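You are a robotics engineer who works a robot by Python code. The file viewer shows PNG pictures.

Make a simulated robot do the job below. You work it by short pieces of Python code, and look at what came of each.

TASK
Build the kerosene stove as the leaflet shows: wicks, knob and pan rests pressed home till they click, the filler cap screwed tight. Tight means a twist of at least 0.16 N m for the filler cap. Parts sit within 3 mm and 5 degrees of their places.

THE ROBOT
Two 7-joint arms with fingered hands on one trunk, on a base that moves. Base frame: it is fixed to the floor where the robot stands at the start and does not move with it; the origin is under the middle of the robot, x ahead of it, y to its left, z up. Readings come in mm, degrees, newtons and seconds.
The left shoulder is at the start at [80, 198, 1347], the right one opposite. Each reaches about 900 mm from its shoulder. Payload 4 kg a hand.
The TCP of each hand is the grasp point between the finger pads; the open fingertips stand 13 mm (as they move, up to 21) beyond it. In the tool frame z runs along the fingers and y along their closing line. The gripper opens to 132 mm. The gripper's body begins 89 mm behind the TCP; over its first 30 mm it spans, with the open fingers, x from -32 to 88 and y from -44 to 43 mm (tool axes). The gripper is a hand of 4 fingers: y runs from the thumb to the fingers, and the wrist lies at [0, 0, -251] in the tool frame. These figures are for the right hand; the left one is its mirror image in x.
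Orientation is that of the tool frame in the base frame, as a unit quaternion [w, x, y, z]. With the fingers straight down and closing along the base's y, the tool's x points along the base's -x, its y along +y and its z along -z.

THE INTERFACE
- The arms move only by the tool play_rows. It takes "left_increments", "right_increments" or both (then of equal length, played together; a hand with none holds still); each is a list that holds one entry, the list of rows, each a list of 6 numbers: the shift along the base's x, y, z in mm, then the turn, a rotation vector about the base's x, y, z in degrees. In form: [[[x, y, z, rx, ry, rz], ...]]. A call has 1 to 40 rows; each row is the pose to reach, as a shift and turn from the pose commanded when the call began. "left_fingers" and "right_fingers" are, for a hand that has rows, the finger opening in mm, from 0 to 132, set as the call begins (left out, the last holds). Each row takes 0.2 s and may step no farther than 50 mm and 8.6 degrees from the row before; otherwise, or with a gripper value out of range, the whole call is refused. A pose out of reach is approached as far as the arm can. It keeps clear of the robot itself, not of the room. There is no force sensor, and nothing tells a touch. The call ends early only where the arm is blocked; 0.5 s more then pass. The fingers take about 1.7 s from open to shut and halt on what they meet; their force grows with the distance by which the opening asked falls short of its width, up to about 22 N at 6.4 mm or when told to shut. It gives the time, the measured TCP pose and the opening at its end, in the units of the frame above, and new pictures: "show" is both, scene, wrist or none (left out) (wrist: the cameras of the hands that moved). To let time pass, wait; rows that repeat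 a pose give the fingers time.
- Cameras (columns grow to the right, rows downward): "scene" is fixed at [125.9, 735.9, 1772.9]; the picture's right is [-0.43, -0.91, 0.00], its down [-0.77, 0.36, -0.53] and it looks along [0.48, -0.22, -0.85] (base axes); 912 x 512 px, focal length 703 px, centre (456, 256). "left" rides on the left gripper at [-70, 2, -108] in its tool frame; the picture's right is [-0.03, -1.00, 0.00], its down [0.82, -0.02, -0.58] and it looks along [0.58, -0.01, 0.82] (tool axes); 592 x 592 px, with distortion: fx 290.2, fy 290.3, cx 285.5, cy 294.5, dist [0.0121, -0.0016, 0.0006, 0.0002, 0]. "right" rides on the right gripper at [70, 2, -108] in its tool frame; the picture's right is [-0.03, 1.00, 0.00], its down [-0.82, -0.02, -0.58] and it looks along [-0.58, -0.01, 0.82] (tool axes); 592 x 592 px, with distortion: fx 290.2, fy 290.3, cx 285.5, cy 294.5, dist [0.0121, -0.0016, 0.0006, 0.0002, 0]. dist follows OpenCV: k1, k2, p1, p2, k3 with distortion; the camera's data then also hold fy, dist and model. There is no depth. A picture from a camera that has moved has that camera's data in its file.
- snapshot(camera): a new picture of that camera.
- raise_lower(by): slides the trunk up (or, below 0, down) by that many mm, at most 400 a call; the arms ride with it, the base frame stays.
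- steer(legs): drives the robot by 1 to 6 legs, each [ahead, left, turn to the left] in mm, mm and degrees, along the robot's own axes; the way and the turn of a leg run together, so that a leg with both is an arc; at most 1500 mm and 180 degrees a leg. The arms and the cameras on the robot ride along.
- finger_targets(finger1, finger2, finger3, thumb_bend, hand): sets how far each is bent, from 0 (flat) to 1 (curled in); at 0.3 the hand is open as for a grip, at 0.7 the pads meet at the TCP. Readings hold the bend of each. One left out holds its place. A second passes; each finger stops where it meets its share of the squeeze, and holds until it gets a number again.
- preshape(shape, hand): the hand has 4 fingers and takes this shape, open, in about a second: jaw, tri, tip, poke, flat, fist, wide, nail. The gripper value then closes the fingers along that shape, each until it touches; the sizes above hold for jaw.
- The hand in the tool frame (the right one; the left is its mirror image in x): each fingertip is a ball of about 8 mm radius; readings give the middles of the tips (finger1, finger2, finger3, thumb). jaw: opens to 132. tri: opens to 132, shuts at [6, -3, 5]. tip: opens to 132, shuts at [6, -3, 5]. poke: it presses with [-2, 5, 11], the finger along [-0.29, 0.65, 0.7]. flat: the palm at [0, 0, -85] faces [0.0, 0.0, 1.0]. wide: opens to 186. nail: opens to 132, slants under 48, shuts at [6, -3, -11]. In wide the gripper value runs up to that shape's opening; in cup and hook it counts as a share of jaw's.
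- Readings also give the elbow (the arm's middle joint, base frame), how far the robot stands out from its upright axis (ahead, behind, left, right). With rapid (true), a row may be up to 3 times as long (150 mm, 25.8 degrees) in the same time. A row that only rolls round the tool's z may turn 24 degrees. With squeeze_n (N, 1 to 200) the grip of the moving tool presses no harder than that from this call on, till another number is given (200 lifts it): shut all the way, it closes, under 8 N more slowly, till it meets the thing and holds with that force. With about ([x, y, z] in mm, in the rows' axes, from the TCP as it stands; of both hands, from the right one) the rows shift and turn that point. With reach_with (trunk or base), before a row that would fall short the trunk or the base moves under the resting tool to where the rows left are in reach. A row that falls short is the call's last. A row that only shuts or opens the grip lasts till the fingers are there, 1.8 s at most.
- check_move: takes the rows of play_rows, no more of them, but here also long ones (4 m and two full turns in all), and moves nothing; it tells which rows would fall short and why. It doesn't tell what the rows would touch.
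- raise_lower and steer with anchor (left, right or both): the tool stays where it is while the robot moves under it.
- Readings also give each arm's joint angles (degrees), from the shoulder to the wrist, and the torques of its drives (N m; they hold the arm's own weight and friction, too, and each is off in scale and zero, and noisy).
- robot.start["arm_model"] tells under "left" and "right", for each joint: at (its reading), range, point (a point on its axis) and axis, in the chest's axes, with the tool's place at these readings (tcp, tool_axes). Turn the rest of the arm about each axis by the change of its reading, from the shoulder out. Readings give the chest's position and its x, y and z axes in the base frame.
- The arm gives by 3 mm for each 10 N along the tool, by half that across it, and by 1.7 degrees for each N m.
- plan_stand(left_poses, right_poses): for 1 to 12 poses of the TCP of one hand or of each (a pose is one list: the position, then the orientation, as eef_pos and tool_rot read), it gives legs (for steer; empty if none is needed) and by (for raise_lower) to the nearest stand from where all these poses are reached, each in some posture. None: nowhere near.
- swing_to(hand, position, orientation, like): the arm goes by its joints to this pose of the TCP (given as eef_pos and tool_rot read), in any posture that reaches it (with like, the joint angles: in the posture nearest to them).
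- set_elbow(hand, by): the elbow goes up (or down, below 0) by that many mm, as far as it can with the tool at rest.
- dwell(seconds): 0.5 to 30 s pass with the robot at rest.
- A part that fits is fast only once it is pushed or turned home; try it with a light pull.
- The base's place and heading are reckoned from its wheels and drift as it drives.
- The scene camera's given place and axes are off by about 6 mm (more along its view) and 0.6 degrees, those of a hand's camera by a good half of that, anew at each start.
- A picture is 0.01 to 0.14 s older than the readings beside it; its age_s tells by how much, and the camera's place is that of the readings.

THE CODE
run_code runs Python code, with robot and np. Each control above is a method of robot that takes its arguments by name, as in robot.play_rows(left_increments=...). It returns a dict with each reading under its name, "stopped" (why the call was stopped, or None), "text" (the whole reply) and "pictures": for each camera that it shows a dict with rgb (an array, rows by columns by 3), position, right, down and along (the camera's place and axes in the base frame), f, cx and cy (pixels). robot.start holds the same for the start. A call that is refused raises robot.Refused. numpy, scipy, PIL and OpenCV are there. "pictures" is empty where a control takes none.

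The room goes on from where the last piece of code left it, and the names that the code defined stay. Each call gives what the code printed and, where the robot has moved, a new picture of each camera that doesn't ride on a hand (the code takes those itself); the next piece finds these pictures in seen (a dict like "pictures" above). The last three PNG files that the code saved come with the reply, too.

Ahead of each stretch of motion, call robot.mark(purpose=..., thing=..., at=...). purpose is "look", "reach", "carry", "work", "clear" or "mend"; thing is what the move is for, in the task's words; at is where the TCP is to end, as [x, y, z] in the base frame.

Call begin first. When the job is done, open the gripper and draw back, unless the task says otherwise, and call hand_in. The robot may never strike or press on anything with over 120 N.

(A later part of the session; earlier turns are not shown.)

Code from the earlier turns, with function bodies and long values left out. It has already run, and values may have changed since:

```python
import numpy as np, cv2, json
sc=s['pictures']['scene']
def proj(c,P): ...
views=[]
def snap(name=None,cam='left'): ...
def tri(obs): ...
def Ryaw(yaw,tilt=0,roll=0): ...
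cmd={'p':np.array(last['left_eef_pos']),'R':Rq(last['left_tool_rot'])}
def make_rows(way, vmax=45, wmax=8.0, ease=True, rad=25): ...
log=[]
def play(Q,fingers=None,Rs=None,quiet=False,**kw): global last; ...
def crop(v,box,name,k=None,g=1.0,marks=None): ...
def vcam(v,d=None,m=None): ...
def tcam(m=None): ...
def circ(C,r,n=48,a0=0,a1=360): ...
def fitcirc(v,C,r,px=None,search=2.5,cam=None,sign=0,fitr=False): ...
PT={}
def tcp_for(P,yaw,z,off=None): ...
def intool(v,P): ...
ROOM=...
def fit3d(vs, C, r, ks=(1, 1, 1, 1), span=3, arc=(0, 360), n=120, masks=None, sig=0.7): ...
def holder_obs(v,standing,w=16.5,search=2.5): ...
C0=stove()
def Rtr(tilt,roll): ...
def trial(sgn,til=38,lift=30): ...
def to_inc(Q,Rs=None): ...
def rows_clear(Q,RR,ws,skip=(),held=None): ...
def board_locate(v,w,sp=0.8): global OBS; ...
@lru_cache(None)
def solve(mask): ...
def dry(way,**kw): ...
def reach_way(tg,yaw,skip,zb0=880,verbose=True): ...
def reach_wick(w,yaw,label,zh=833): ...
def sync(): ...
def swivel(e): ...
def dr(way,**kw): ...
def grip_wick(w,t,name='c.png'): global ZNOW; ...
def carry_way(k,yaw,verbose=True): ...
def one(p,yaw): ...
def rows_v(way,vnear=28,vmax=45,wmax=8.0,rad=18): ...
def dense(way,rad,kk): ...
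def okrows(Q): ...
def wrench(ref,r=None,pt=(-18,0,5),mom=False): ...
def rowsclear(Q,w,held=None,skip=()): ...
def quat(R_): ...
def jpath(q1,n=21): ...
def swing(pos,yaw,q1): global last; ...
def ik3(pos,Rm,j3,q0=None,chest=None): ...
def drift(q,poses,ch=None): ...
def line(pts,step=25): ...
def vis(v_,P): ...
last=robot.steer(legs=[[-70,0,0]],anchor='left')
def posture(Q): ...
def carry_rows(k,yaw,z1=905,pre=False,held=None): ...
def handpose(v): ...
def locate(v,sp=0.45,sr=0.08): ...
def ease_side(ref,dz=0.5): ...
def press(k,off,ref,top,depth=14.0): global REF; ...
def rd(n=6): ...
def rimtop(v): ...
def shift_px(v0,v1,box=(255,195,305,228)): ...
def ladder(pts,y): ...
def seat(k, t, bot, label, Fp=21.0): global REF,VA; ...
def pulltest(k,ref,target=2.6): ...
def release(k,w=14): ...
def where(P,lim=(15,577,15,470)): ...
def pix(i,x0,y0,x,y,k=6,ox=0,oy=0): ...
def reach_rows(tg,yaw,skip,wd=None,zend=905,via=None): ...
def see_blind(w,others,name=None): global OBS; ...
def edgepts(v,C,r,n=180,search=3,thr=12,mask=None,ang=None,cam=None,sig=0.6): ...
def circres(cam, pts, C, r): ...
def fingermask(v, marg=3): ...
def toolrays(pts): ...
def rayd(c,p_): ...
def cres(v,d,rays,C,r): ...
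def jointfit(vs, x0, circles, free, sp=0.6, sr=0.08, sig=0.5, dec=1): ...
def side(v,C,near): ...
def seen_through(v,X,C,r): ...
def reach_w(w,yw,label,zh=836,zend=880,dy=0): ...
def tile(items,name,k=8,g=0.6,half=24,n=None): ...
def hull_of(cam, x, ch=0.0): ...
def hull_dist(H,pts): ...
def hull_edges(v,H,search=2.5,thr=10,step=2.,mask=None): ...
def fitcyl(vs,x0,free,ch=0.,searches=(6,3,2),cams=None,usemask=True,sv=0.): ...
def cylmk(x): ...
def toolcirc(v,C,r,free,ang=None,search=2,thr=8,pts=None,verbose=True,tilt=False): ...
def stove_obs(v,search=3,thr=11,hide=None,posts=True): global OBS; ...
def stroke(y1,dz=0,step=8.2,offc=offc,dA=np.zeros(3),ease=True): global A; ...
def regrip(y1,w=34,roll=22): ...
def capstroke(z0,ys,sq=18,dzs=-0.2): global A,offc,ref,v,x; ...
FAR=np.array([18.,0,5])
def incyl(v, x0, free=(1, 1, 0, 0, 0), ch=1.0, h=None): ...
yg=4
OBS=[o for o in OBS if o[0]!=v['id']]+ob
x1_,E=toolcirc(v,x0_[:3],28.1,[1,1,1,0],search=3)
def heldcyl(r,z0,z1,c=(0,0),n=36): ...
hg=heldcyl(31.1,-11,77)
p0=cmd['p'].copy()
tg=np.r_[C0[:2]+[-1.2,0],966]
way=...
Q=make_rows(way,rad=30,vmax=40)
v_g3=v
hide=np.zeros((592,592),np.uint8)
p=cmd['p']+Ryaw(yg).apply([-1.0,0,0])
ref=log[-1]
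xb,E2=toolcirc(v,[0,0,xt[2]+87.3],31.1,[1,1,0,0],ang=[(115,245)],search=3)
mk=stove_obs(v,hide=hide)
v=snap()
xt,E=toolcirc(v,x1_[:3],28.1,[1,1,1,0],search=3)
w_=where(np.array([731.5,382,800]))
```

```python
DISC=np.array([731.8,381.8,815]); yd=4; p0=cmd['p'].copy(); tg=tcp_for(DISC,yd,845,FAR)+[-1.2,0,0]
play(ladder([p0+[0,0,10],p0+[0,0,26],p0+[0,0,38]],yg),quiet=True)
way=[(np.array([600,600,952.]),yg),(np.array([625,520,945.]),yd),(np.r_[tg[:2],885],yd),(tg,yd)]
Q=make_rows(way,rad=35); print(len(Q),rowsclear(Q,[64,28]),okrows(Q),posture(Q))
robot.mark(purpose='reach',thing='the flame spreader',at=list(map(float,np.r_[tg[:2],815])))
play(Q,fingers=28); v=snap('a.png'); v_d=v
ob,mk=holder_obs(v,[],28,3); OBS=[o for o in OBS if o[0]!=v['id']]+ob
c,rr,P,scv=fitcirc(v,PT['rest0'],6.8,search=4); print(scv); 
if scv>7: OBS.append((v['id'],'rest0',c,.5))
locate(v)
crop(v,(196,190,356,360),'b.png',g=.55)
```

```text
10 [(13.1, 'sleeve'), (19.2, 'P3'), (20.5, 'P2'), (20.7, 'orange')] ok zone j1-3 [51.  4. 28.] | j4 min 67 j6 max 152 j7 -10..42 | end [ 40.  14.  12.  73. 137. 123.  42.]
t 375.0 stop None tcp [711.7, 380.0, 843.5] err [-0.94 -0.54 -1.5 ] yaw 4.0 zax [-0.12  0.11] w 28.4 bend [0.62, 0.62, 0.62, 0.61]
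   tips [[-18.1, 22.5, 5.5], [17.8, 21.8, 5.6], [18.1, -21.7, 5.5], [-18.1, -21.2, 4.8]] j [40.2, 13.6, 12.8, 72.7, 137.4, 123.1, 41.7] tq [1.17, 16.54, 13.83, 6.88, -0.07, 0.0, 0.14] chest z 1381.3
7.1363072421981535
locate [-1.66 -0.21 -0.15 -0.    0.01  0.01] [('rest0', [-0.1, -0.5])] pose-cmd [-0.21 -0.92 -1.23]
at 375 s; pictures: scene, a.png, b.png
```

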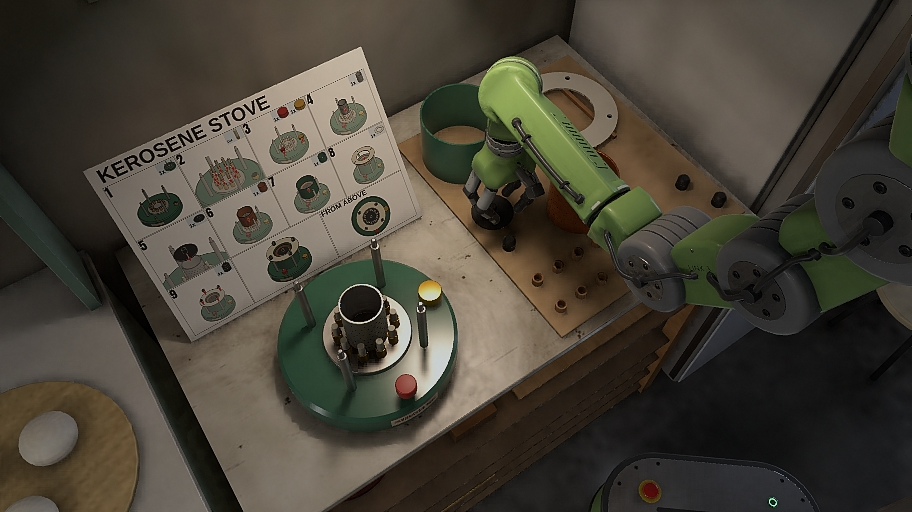

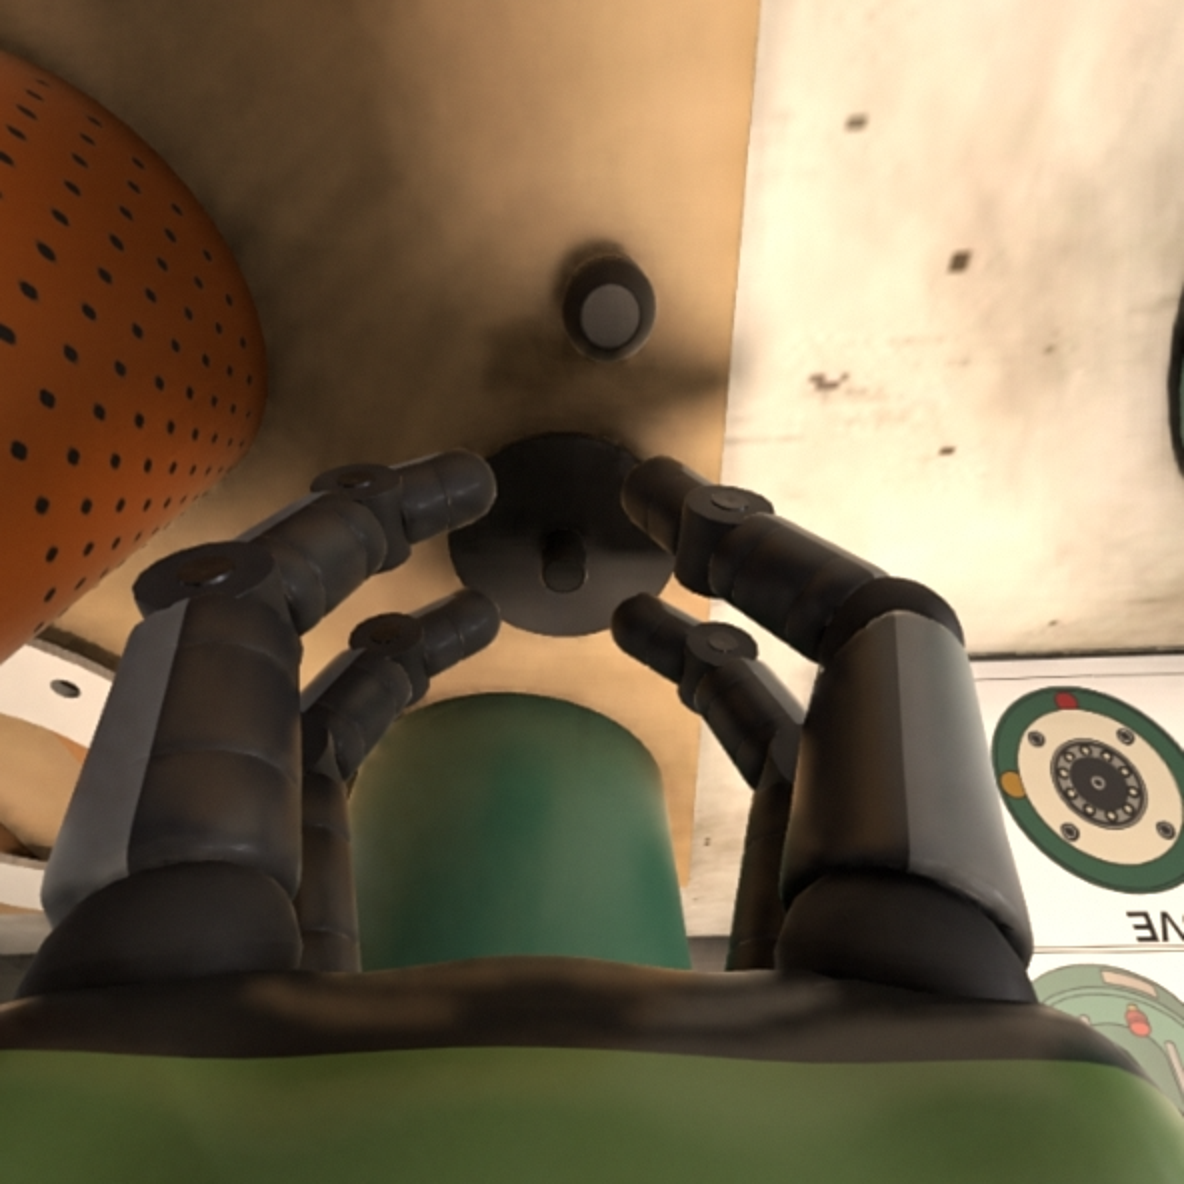

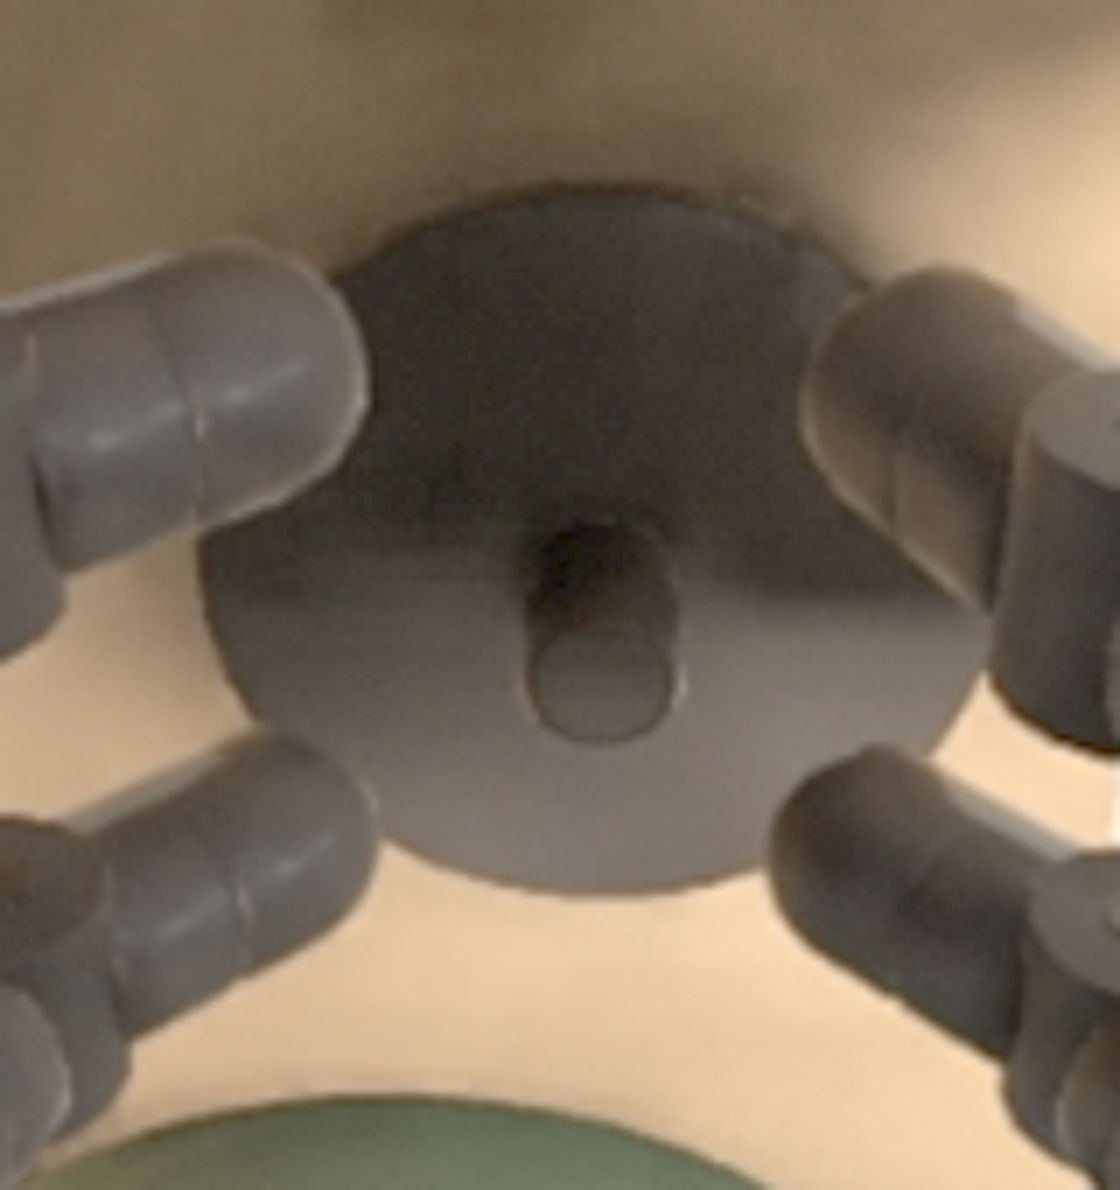

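```python
OBS=[o for o in OBS if o[0]!=v['id']]; v['d']=np.zeros(6)
def fmask(v_,P):
    if 'tips' not in v_: return np.ones(len(P),bool)
    if 'fm' not in v_: v_['fm']=fingermask(v_,1)
    return v_['fm'][np.clip(P[:,1].astype(int),0,591),np.clip(P[:,0].astype(int),0,591)]==0
vs=[v_d,views[80],views[68],views[31],v_g3]
xd,s_=fit3d(vs,[731.5,382,797],38,masks=fmask); print(xd,s_)
xkn,s_=fit3d(vs,[xd[0],xd[1],815],6,masks=fmask,span=1.5); print(xkn,s_)
tile([(vv,xd[:3],[circ(xd[:3],xd[3],40),circ(xkn[:3],xkn[3],16),circ(xd[:3],7,12)]) for vv in vs+[sc]],'a.png',k=4,g=.55,half=72)
print(intool(v,xd[:3]),intool(v,xkn[:3]))
```

```text
[736.21 380.03 788.45  40.86] 24.866793453689557
[736.41 379.27 818.42  -0.  ] 26.290689685534808
[22.13  1.4  55.45] [22.25  2.14 25.48]
at 375 s; pictures: a.png
```

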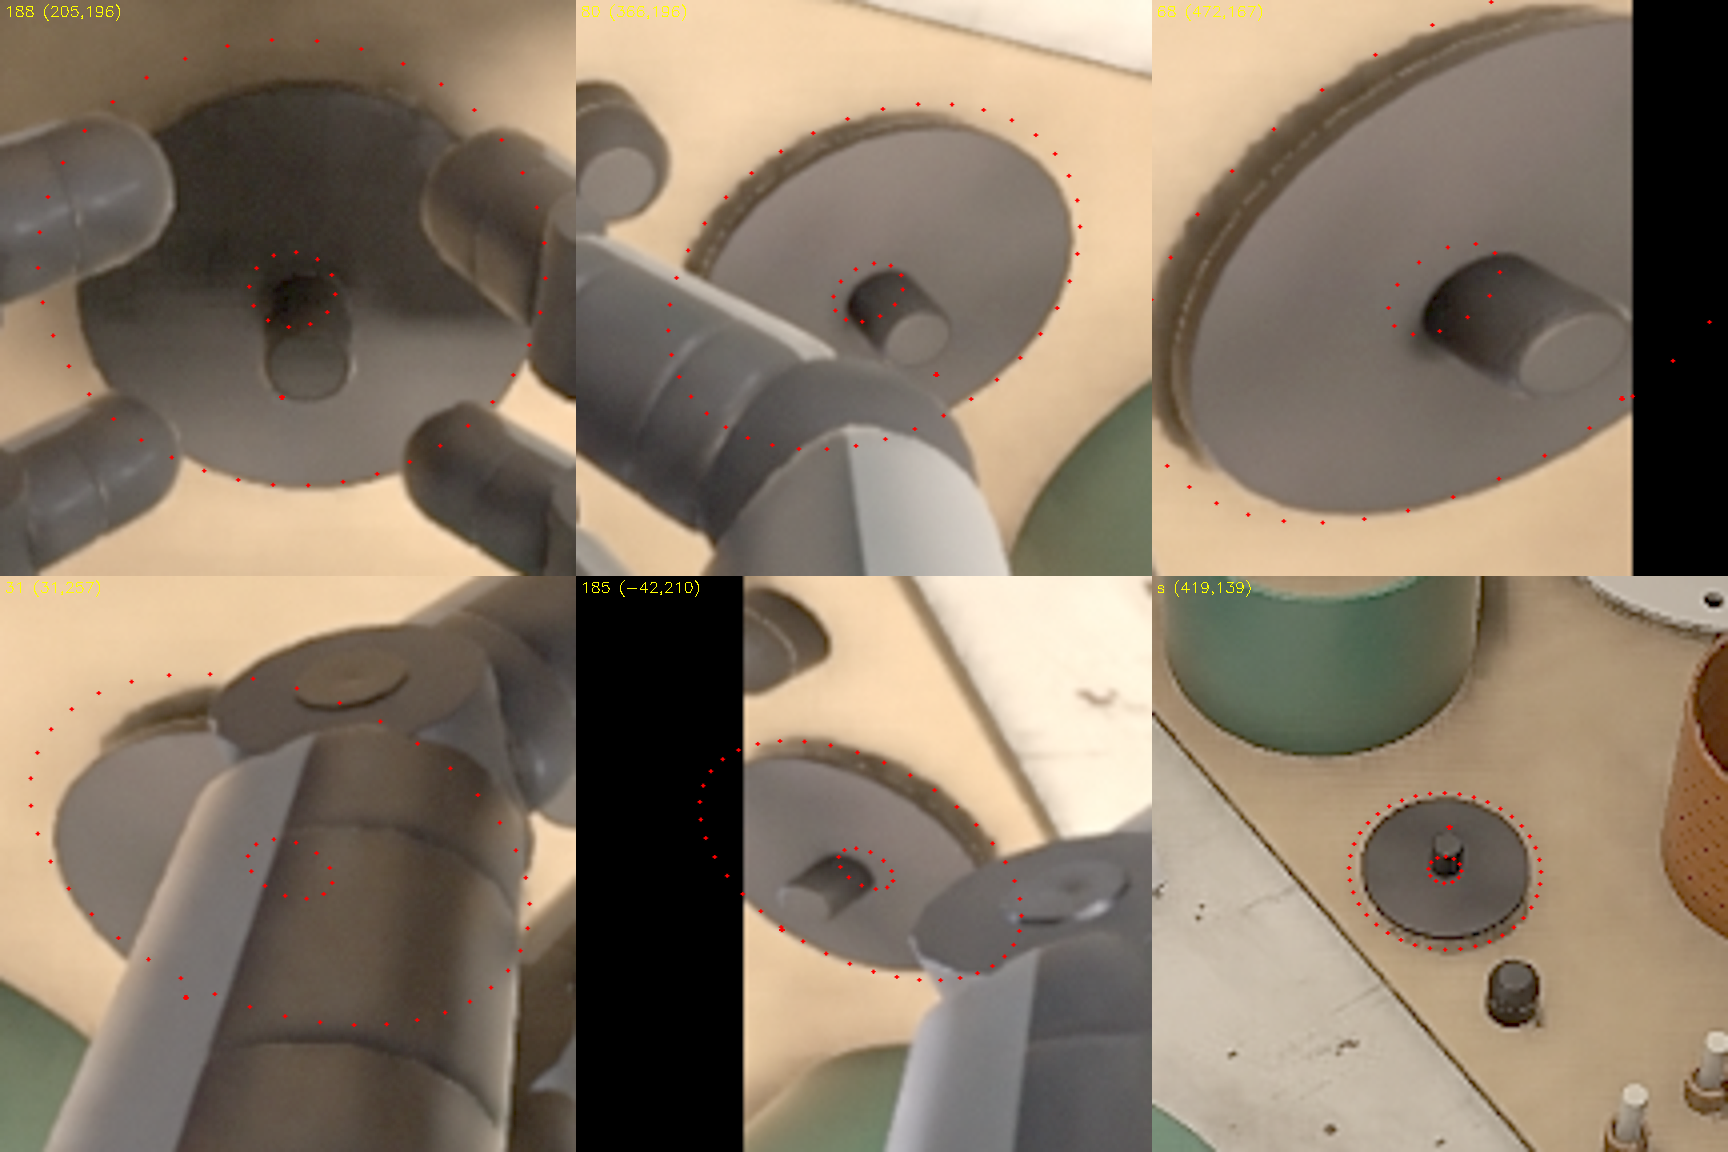

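```python
def tpx(vv,P,half,k,x,y):
    c=proj(vcam(vv),P)[0]; return np.array([int(c[0])-half+(x+.5)/k-.5,int(c[1])-half+(y+.5)/k-.5])
ob=[(vcam(vv),tpx(vv,xd[:3],72,4,x_,y_)) for vv,x_,y_ in [(v_d,308,368),(views[80],918-576,339),(views[68],1574-1152,351),(v_g3,806-576,902-576)]]
K,res=tri(ob); print(K,res)
xd2,s_=fit3d([v_d,views[80],views[68],v_g3],[K[0],K[1],799],35.3,ks=(0,0,1,1),masks=fmask,span=1); print(xd2,s_)
tile([(vv,xd[:3],[circ(xd2[:3],xd2[3],40),circ(K,6,16),circ(xd2[:3],6.6,12)]) for vv in vs+[sc]],'a.png',k=4,g=.55,half=72)
print(intool(v,xd2[:3]),intool(v,K))
```

```text
[733.12 382.46 812.54] [1.68, 0.12, 0.15, 1.6]
[733.12 382.46 796.79  35.93] 25.522351586945604
[19.2  -1.25 47.11] [19.19 -1.26 31.36]
at 375 s; pictures: a.png
```

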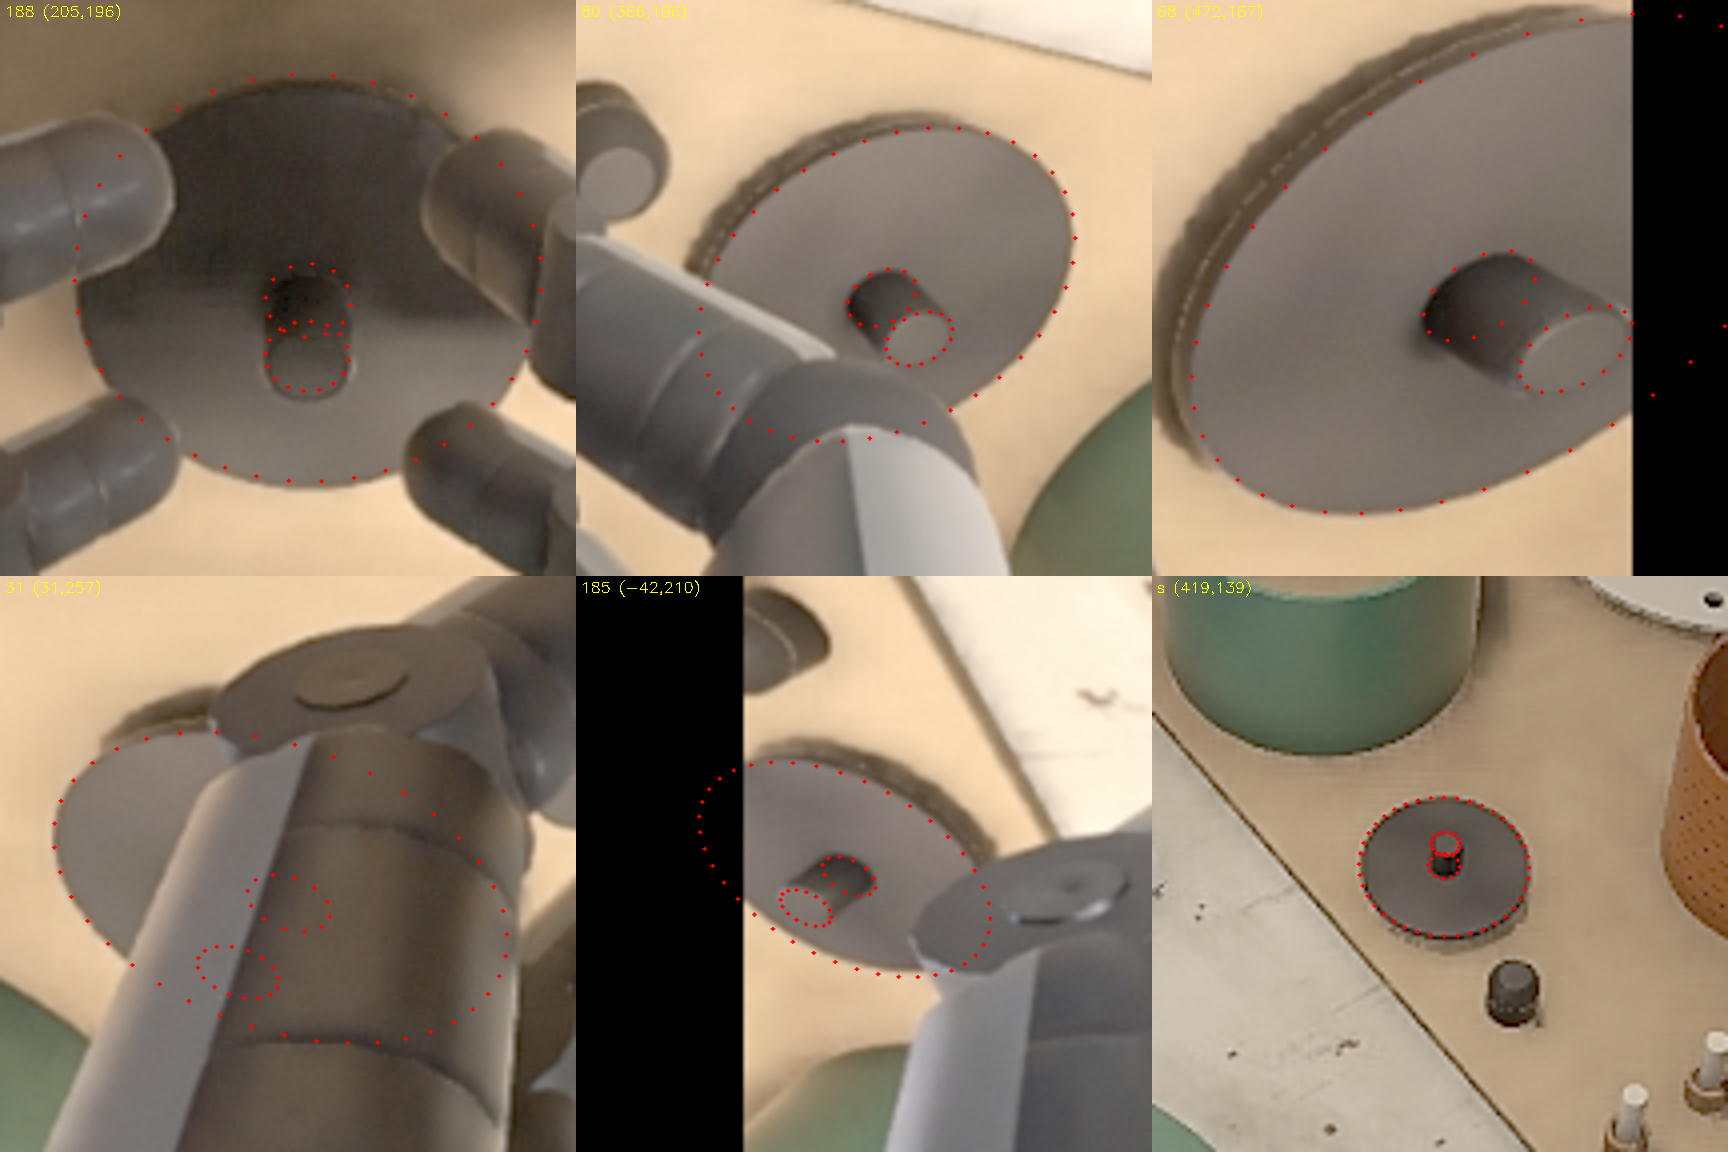

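```python
xq,E=toolcirc(v,[20.8,-1.3,47],35.7,[1,1,0,0],ang=[(-35,35),(150,210)],search=2.5)
xq2,E=toolcirc(v,[20.8,-1.3,31.2],6.3,[1,1,0,0],ang=[(-100,100)],search=2,thr=4)
p=cmd['p']+Ryaw(yd).apply([xq[0]-17.9,xq[1],0])
play(ladder([p+[0,0,-11],p+[0,0,-23],p+[0,0,-29],p+[0,0,-30.5]],yd),fingers=23,quiet=True); print(wrench(log[-2],pt=(18,0,5)),last['left_eef_pos']); ref=log[-1]
v=snap(); v_d2=v
xq,E=toolcirc(v,[17.9,0,16.5],35.7,[1,1,0,0],ang=[(-35,35),(150,210)],search=2.5)
xq2,E2=toolcirc(v,[17.9,0,.7],6.3,[1,1,0,0],ang=[(-100,100)],search=2,thr=4)
crop(v,(196,190,366,380),'b.png',g=.55,marks=[E,E2,(proj(tcam(),circ(xq[:3],35.7,60)),(0,255,0))])
```

```text
[20.32 -0.46 47.   35.7   0.    0.  ] n 61 med 1.21
[20.91 -1.33 31.2   6.3   0.    0.  ] n 101 med 0.13
[0.03 0.07 0.14] [714.2, 380.7, 814.4]
[17.11 -0.15 16.5  35.7   0.    0.  ] n 46 med 0.21
[16.89 -0.28  0.7   6.3   0.    0.  ] n 101 med 0.19
at 376 s; pictures: scene, b.png
```

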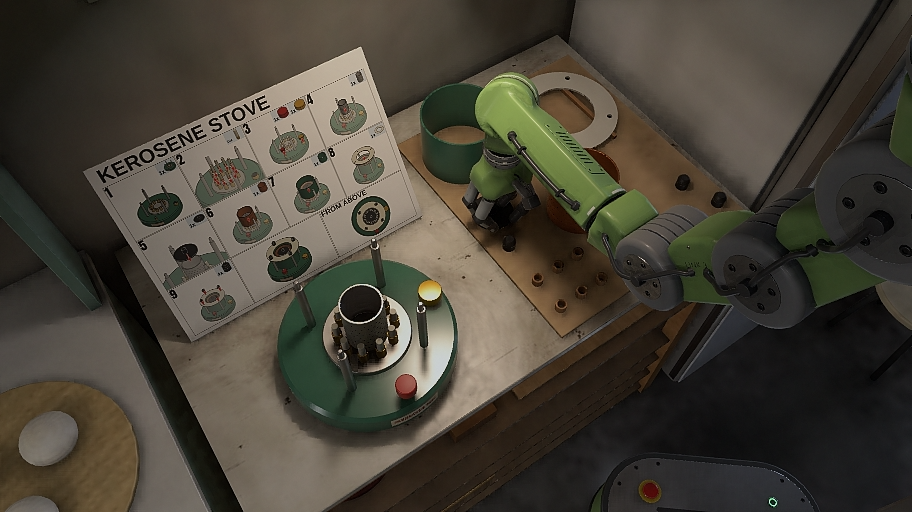

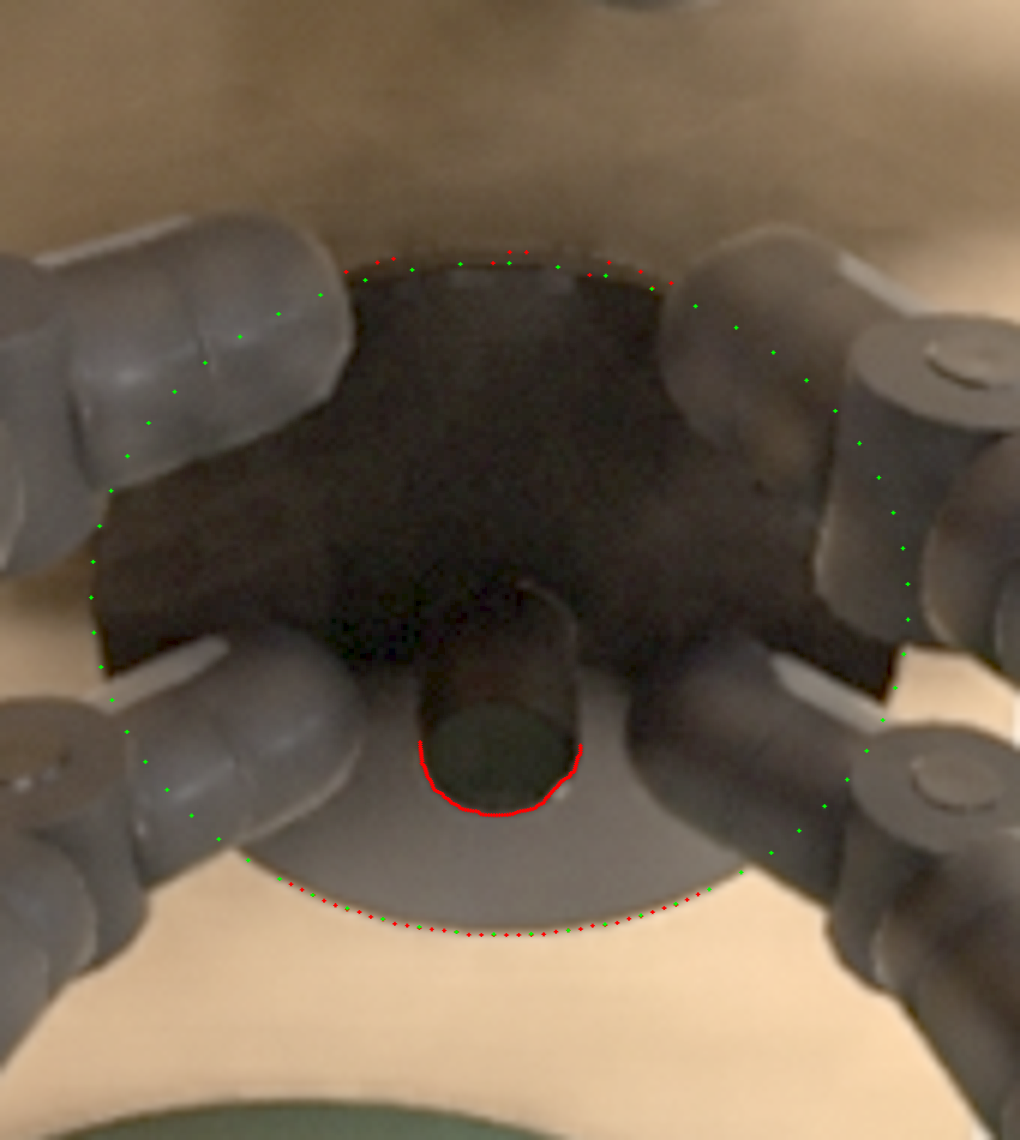

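```python
play(ladder([cmd['p']+Ryaw(yd).apply([-.3,0,0])],yd),fingers=3,squeeze_n=18); print(wrench(ref,pt=(18,0,5)))
v=snap(); xq,E=toolcirc(v,[17.5,0,16.8],35.7,[1,1,0,0],ang=[(-35,35),(150,210)],search=2.5)
crop(v,(196,190,366,380),'b.png',g=.55,marks=[E,(proj(tcam(),circ(xq[:3],35.7,60)),(0,255,0))])
hd=np.vstack([heldcyl(36,16,20,(18,0)),heldcyl(27,19,28,(18,0))]); p0=cmd['p'].copy(); tg=tcp_for(C0,yd,966,[17.6,0,0])+[-1.5,0,0]
way=[(np.r_[p0[:2],850],yd),(np.array([650,470,945.]),yd),(np.array([592,560,966.]),yd),(tg,yd)]
Q=make_rows(way,rad=30,vmax=36); print(len(Q),rowsclear(Q,[3,10],held=hd),okrows(Q),posture(Q))
```

```text
t 381.2 stop None tcp [714.0, 380.6, 814.1] err [-0.72 -0.56 -0.4 ] yaw 4.0 zax [-0.    0.11] w 8.2 bend [0.73, 0.69, 0.68, 0.68]
   tips [[-17.9, 3.8, 1.1], [18.2, 11.0, 5.1], [17.9, -11.7, 4.7], [-18.2, -7.3, 2.7]] j [40.4, 15.9, 8.9, 69.0, 142.0, 114.8, 46.2] tq [1.13, 17.31, 14.22, 7.0, -0.15, 0.06, 0.12] chest z 1381.2
[-0.62 -0.26 -1.44]
[17.63 -0.48 16.8  35.7   0.    0.  ] n 41 med 0.16
13 [(9.3, 'P2'), (13.5, 'sleeve'), (13.7, 'rest0'), (19.3, 'P3')] ok zone j1-3 [51.  4. 29.] | j4 min 67 j6 max 158 j7 -16..44 | end [ 79.  10.  37.  67. 118. 150. -16.]
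at 381 s; pictures: scene, b.png
```

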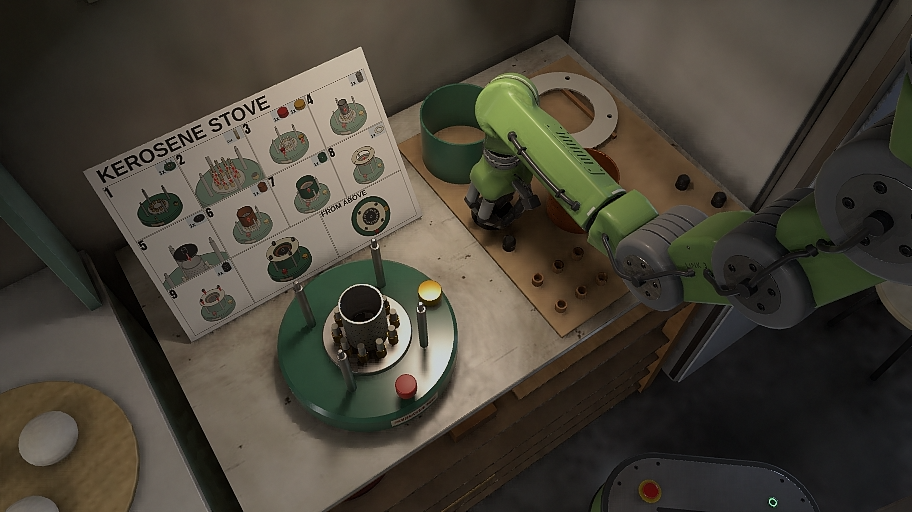

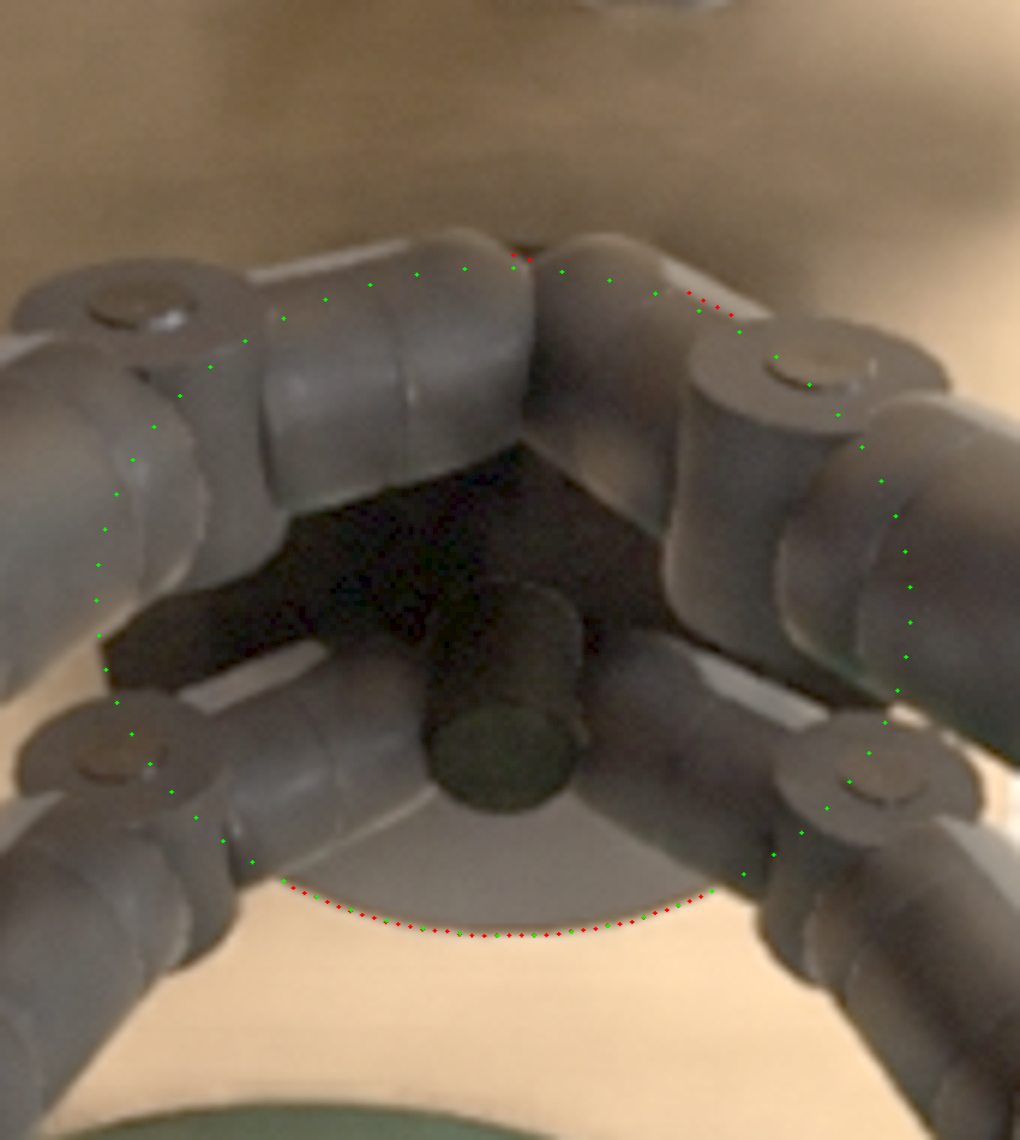

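```python
tg[2]=968
way=[(np.r_[p0[:2],855],yd),(np.array([660,470,948.]),yd),(np.array([598,570,972.]),yd),(tg,yd)]
Q=make_rows(way,rad=30,vmax=34); print(len(Q),rowsclear(Q,[3,10],held=hd),okrows(Q),posture(Q))
robot.mark(purpose='carry',thing='the flame spreader',at=list(map(float,np.r_[tg[:2],944])))
play(Q); ref=log[-1]; v=snap('a.png'); v_d3=v
xq,E=toolcirc(v,[17.5,0,17],35.7,[1,1,0,0],ang=[(-35,35),(150,210)],search=2.5)
hide=np.zeros((592,592),np.uint8); cv2.fillConvexPoly(hide,np.int32(hull_of(tcam(),[xq[0],xq[1],37,130,17])),1)
mk=stove_obs(v,hide=hide,thr=8); locate(v); print('centre in tool',intool(v,np.r_[C0[:2],924]))
crop(v,(176,130,376,380),'b.png',g=.65,marks=mk+[E,(proj(vcam(v),circ(np.r_[C0[:2],924],31.1,60)),(0,255,0)),(proj(vcam(v),circ(np.r_[C0[:2],837],31.1,60)),(0,255,0))])
```

```text
14 [(13.6, 'P3'), (13.7, 'rest0'), (14.7, 'P2'), (15.5, 'sleeve')] ok zone j1-3 [49.  6. 27.] | j4 min 66 j6 max 158 j7 -17..44 | end [ 79.  10.  37.  66. 118. 151. -17.]
t 384.5 stop None tcp [577.0, 658.8, 967.1] err [-0.06  0.75 -0.9 ] yaw 3.9 zax [0. 0.] w 8.3 bend [0.73, 0.69, 0.68, 0.68]
   tips [[-17.9, 3.8, 1.1], [18.2, 11.0, 5.1], [17.9, -11.7, 4.7], [-18.2, -7.3, 2.7]] j [79.2, 9.6, 38.8, 65.1, 118.3, 150.1, -16.5] tq [1.15, 17.49, 16.32, 7.09, -0.2, 0.08, 0.08] chest z 1381.1
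[17.76 -0.67 17.   35.7   0.    0.  ] n 40 med 0.26
no landmarks
centre in tool [17.53  0.5  43.27]
at 384 s; pictures: scene, a.png, b.png
```

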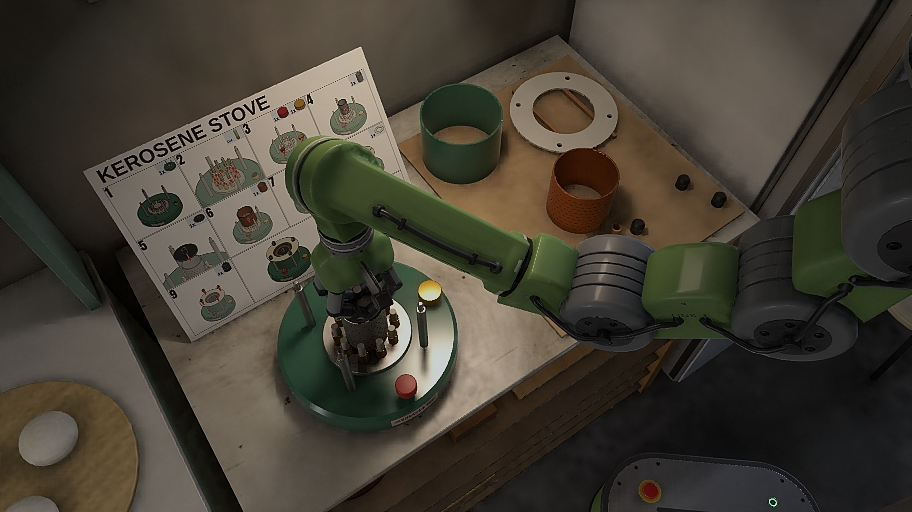

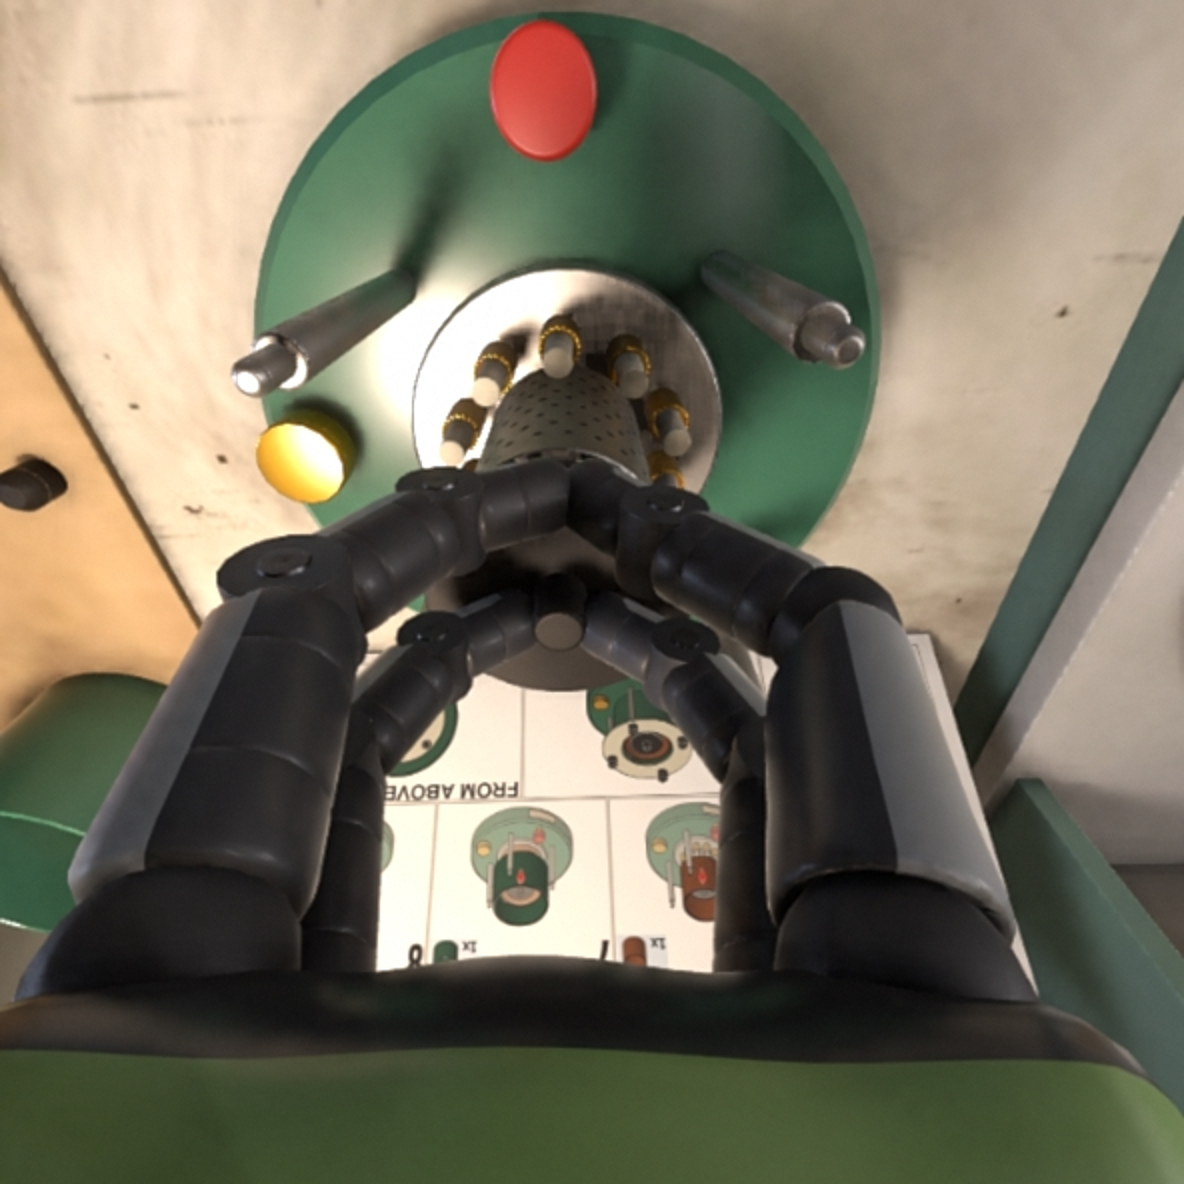

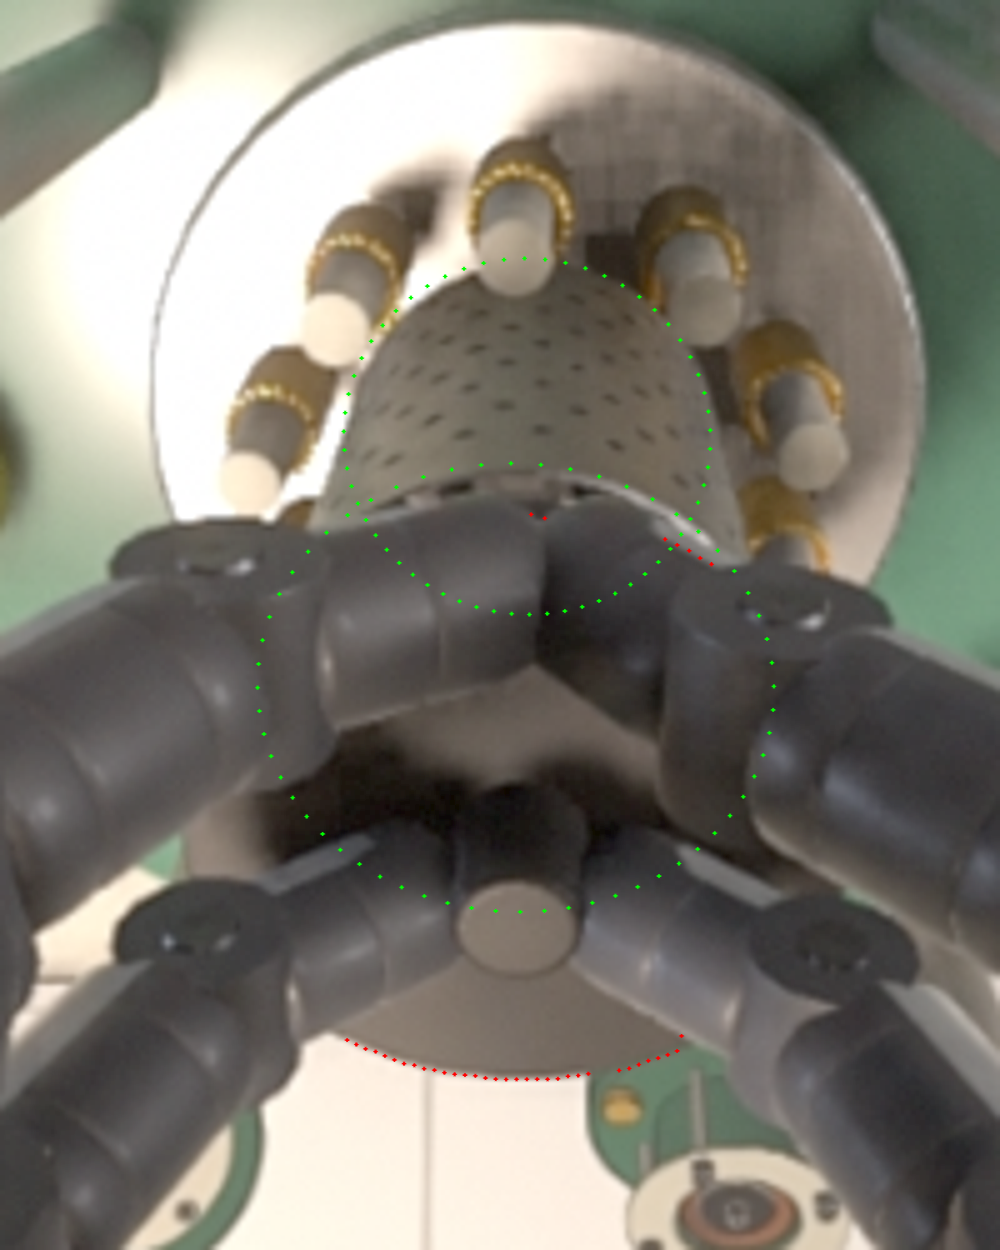

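```python
mk=stove_obs(v,thr=8); locate(v); print('centre in tool',intool(v,np.r_[C0[:2],924]))
xs=fitcyl([v],[C0[0],C0[1],31.1,837,924],[1,1,0,0,0],searches=(2,1.5)); print(intool(v,np.r_[xs[:2],924]))
xr,E=toolcirc(v,intool(v,np.r_[xs[:2],924]),31.1,[1,1,0,0],ang=[(145,215)],search=1.5)
xk_,E2=toolcirc(v,[17.6,-.4,1.],6.0,[1,1,0,0],search=2,thr=5)
crop(v,(216,180,346,340),'b.png',g=.65,marks=mk+[E,E2]+[(proj(vcam(v),m),(0,255,0)) for m in cylmk(xs)])
```

```text
locate [-0.47 -1.6  -0.29 -0.04  0.02 -0.03] [('T3', [-1.0, 0.1]), ('T5', [0.2, -0.1]), ('T6', [0.6, 0.0]), ('T7', [-0.9, -0.8])] pose-cmd [ 1.04 -1.02 -1.03]
centre in tool [18.13 -1.09 42.97]
[596.04 658.66  31.1  837.   924.  ] n [59] med [0.15]
[18.02 -0.48 42.97]
[18.3  -0.49 42.97 31.1   0.    0.  ] n 25 med 0.84
[17.17 -0.83  1.    6.    0.    0.  ] n 180 med 0.75
at 384 s; pictures: b.png
```

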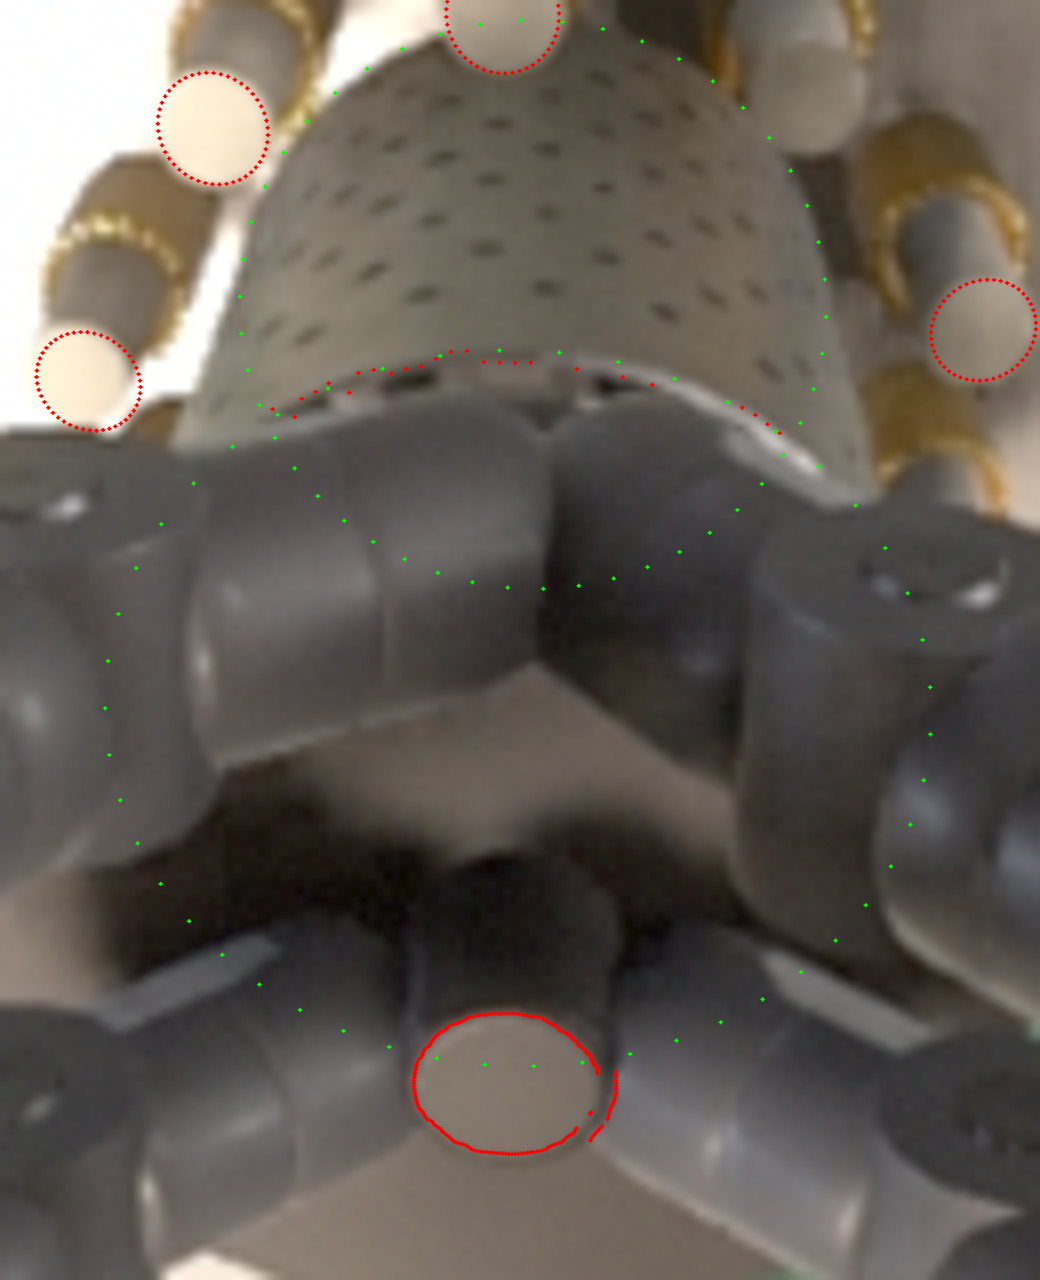

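```python
p=cmd['p']+Ryaw(yd).apply([0.4,0.3,0])
play(ladder([p+[0,0,-5],p+[0,0,-10],p+[0,0,-13]],yd),quiet=True); print(last['left_eef_pos'],wrench(ref,pt=(18,0,20))); ref=log[-1]
for dz in [-18.5,-22,-24,-25.5,-27]:
    play(ladder([p+[0,0,dz]],yd),quiet=True); W=wrench(ref,pt=(18,0,20))
    print(dz,last['left_eef_pos'],W)
    if W[2]>2.3 or np.hypot(W[0],W[1])>2.8: break
v=snap(); xq,E=toolcirc(v,[17.5,0,17],35.7,[1,1,0,0],ang=[(-35,35),(150,210)],search=2.5)
crop(v,(176,130,376,380),'b.png',g=.65,marks=[E])
s=snap(cam='scene'); crop(s,(310,250,420,380),'c.png',g=.6)
```

```text
[577.0, 657.1, 954.4] [ 2.24 -1.12  1.19]
-18.5 [579.5, 656.5, 947.5] [-0.32  0.09  0.48]
-22 [577.5, 657.0, 945.8] [-0.89  0.44 -0.55]
-24 [578.9, 657.4, 944.4] [-0.44  0.15  4.62]
[17.8  -0.64 17.   35.7   0.    0.  ] n 40 med 0.24
at 387 s; pictures: scene, b.png, c.png
```

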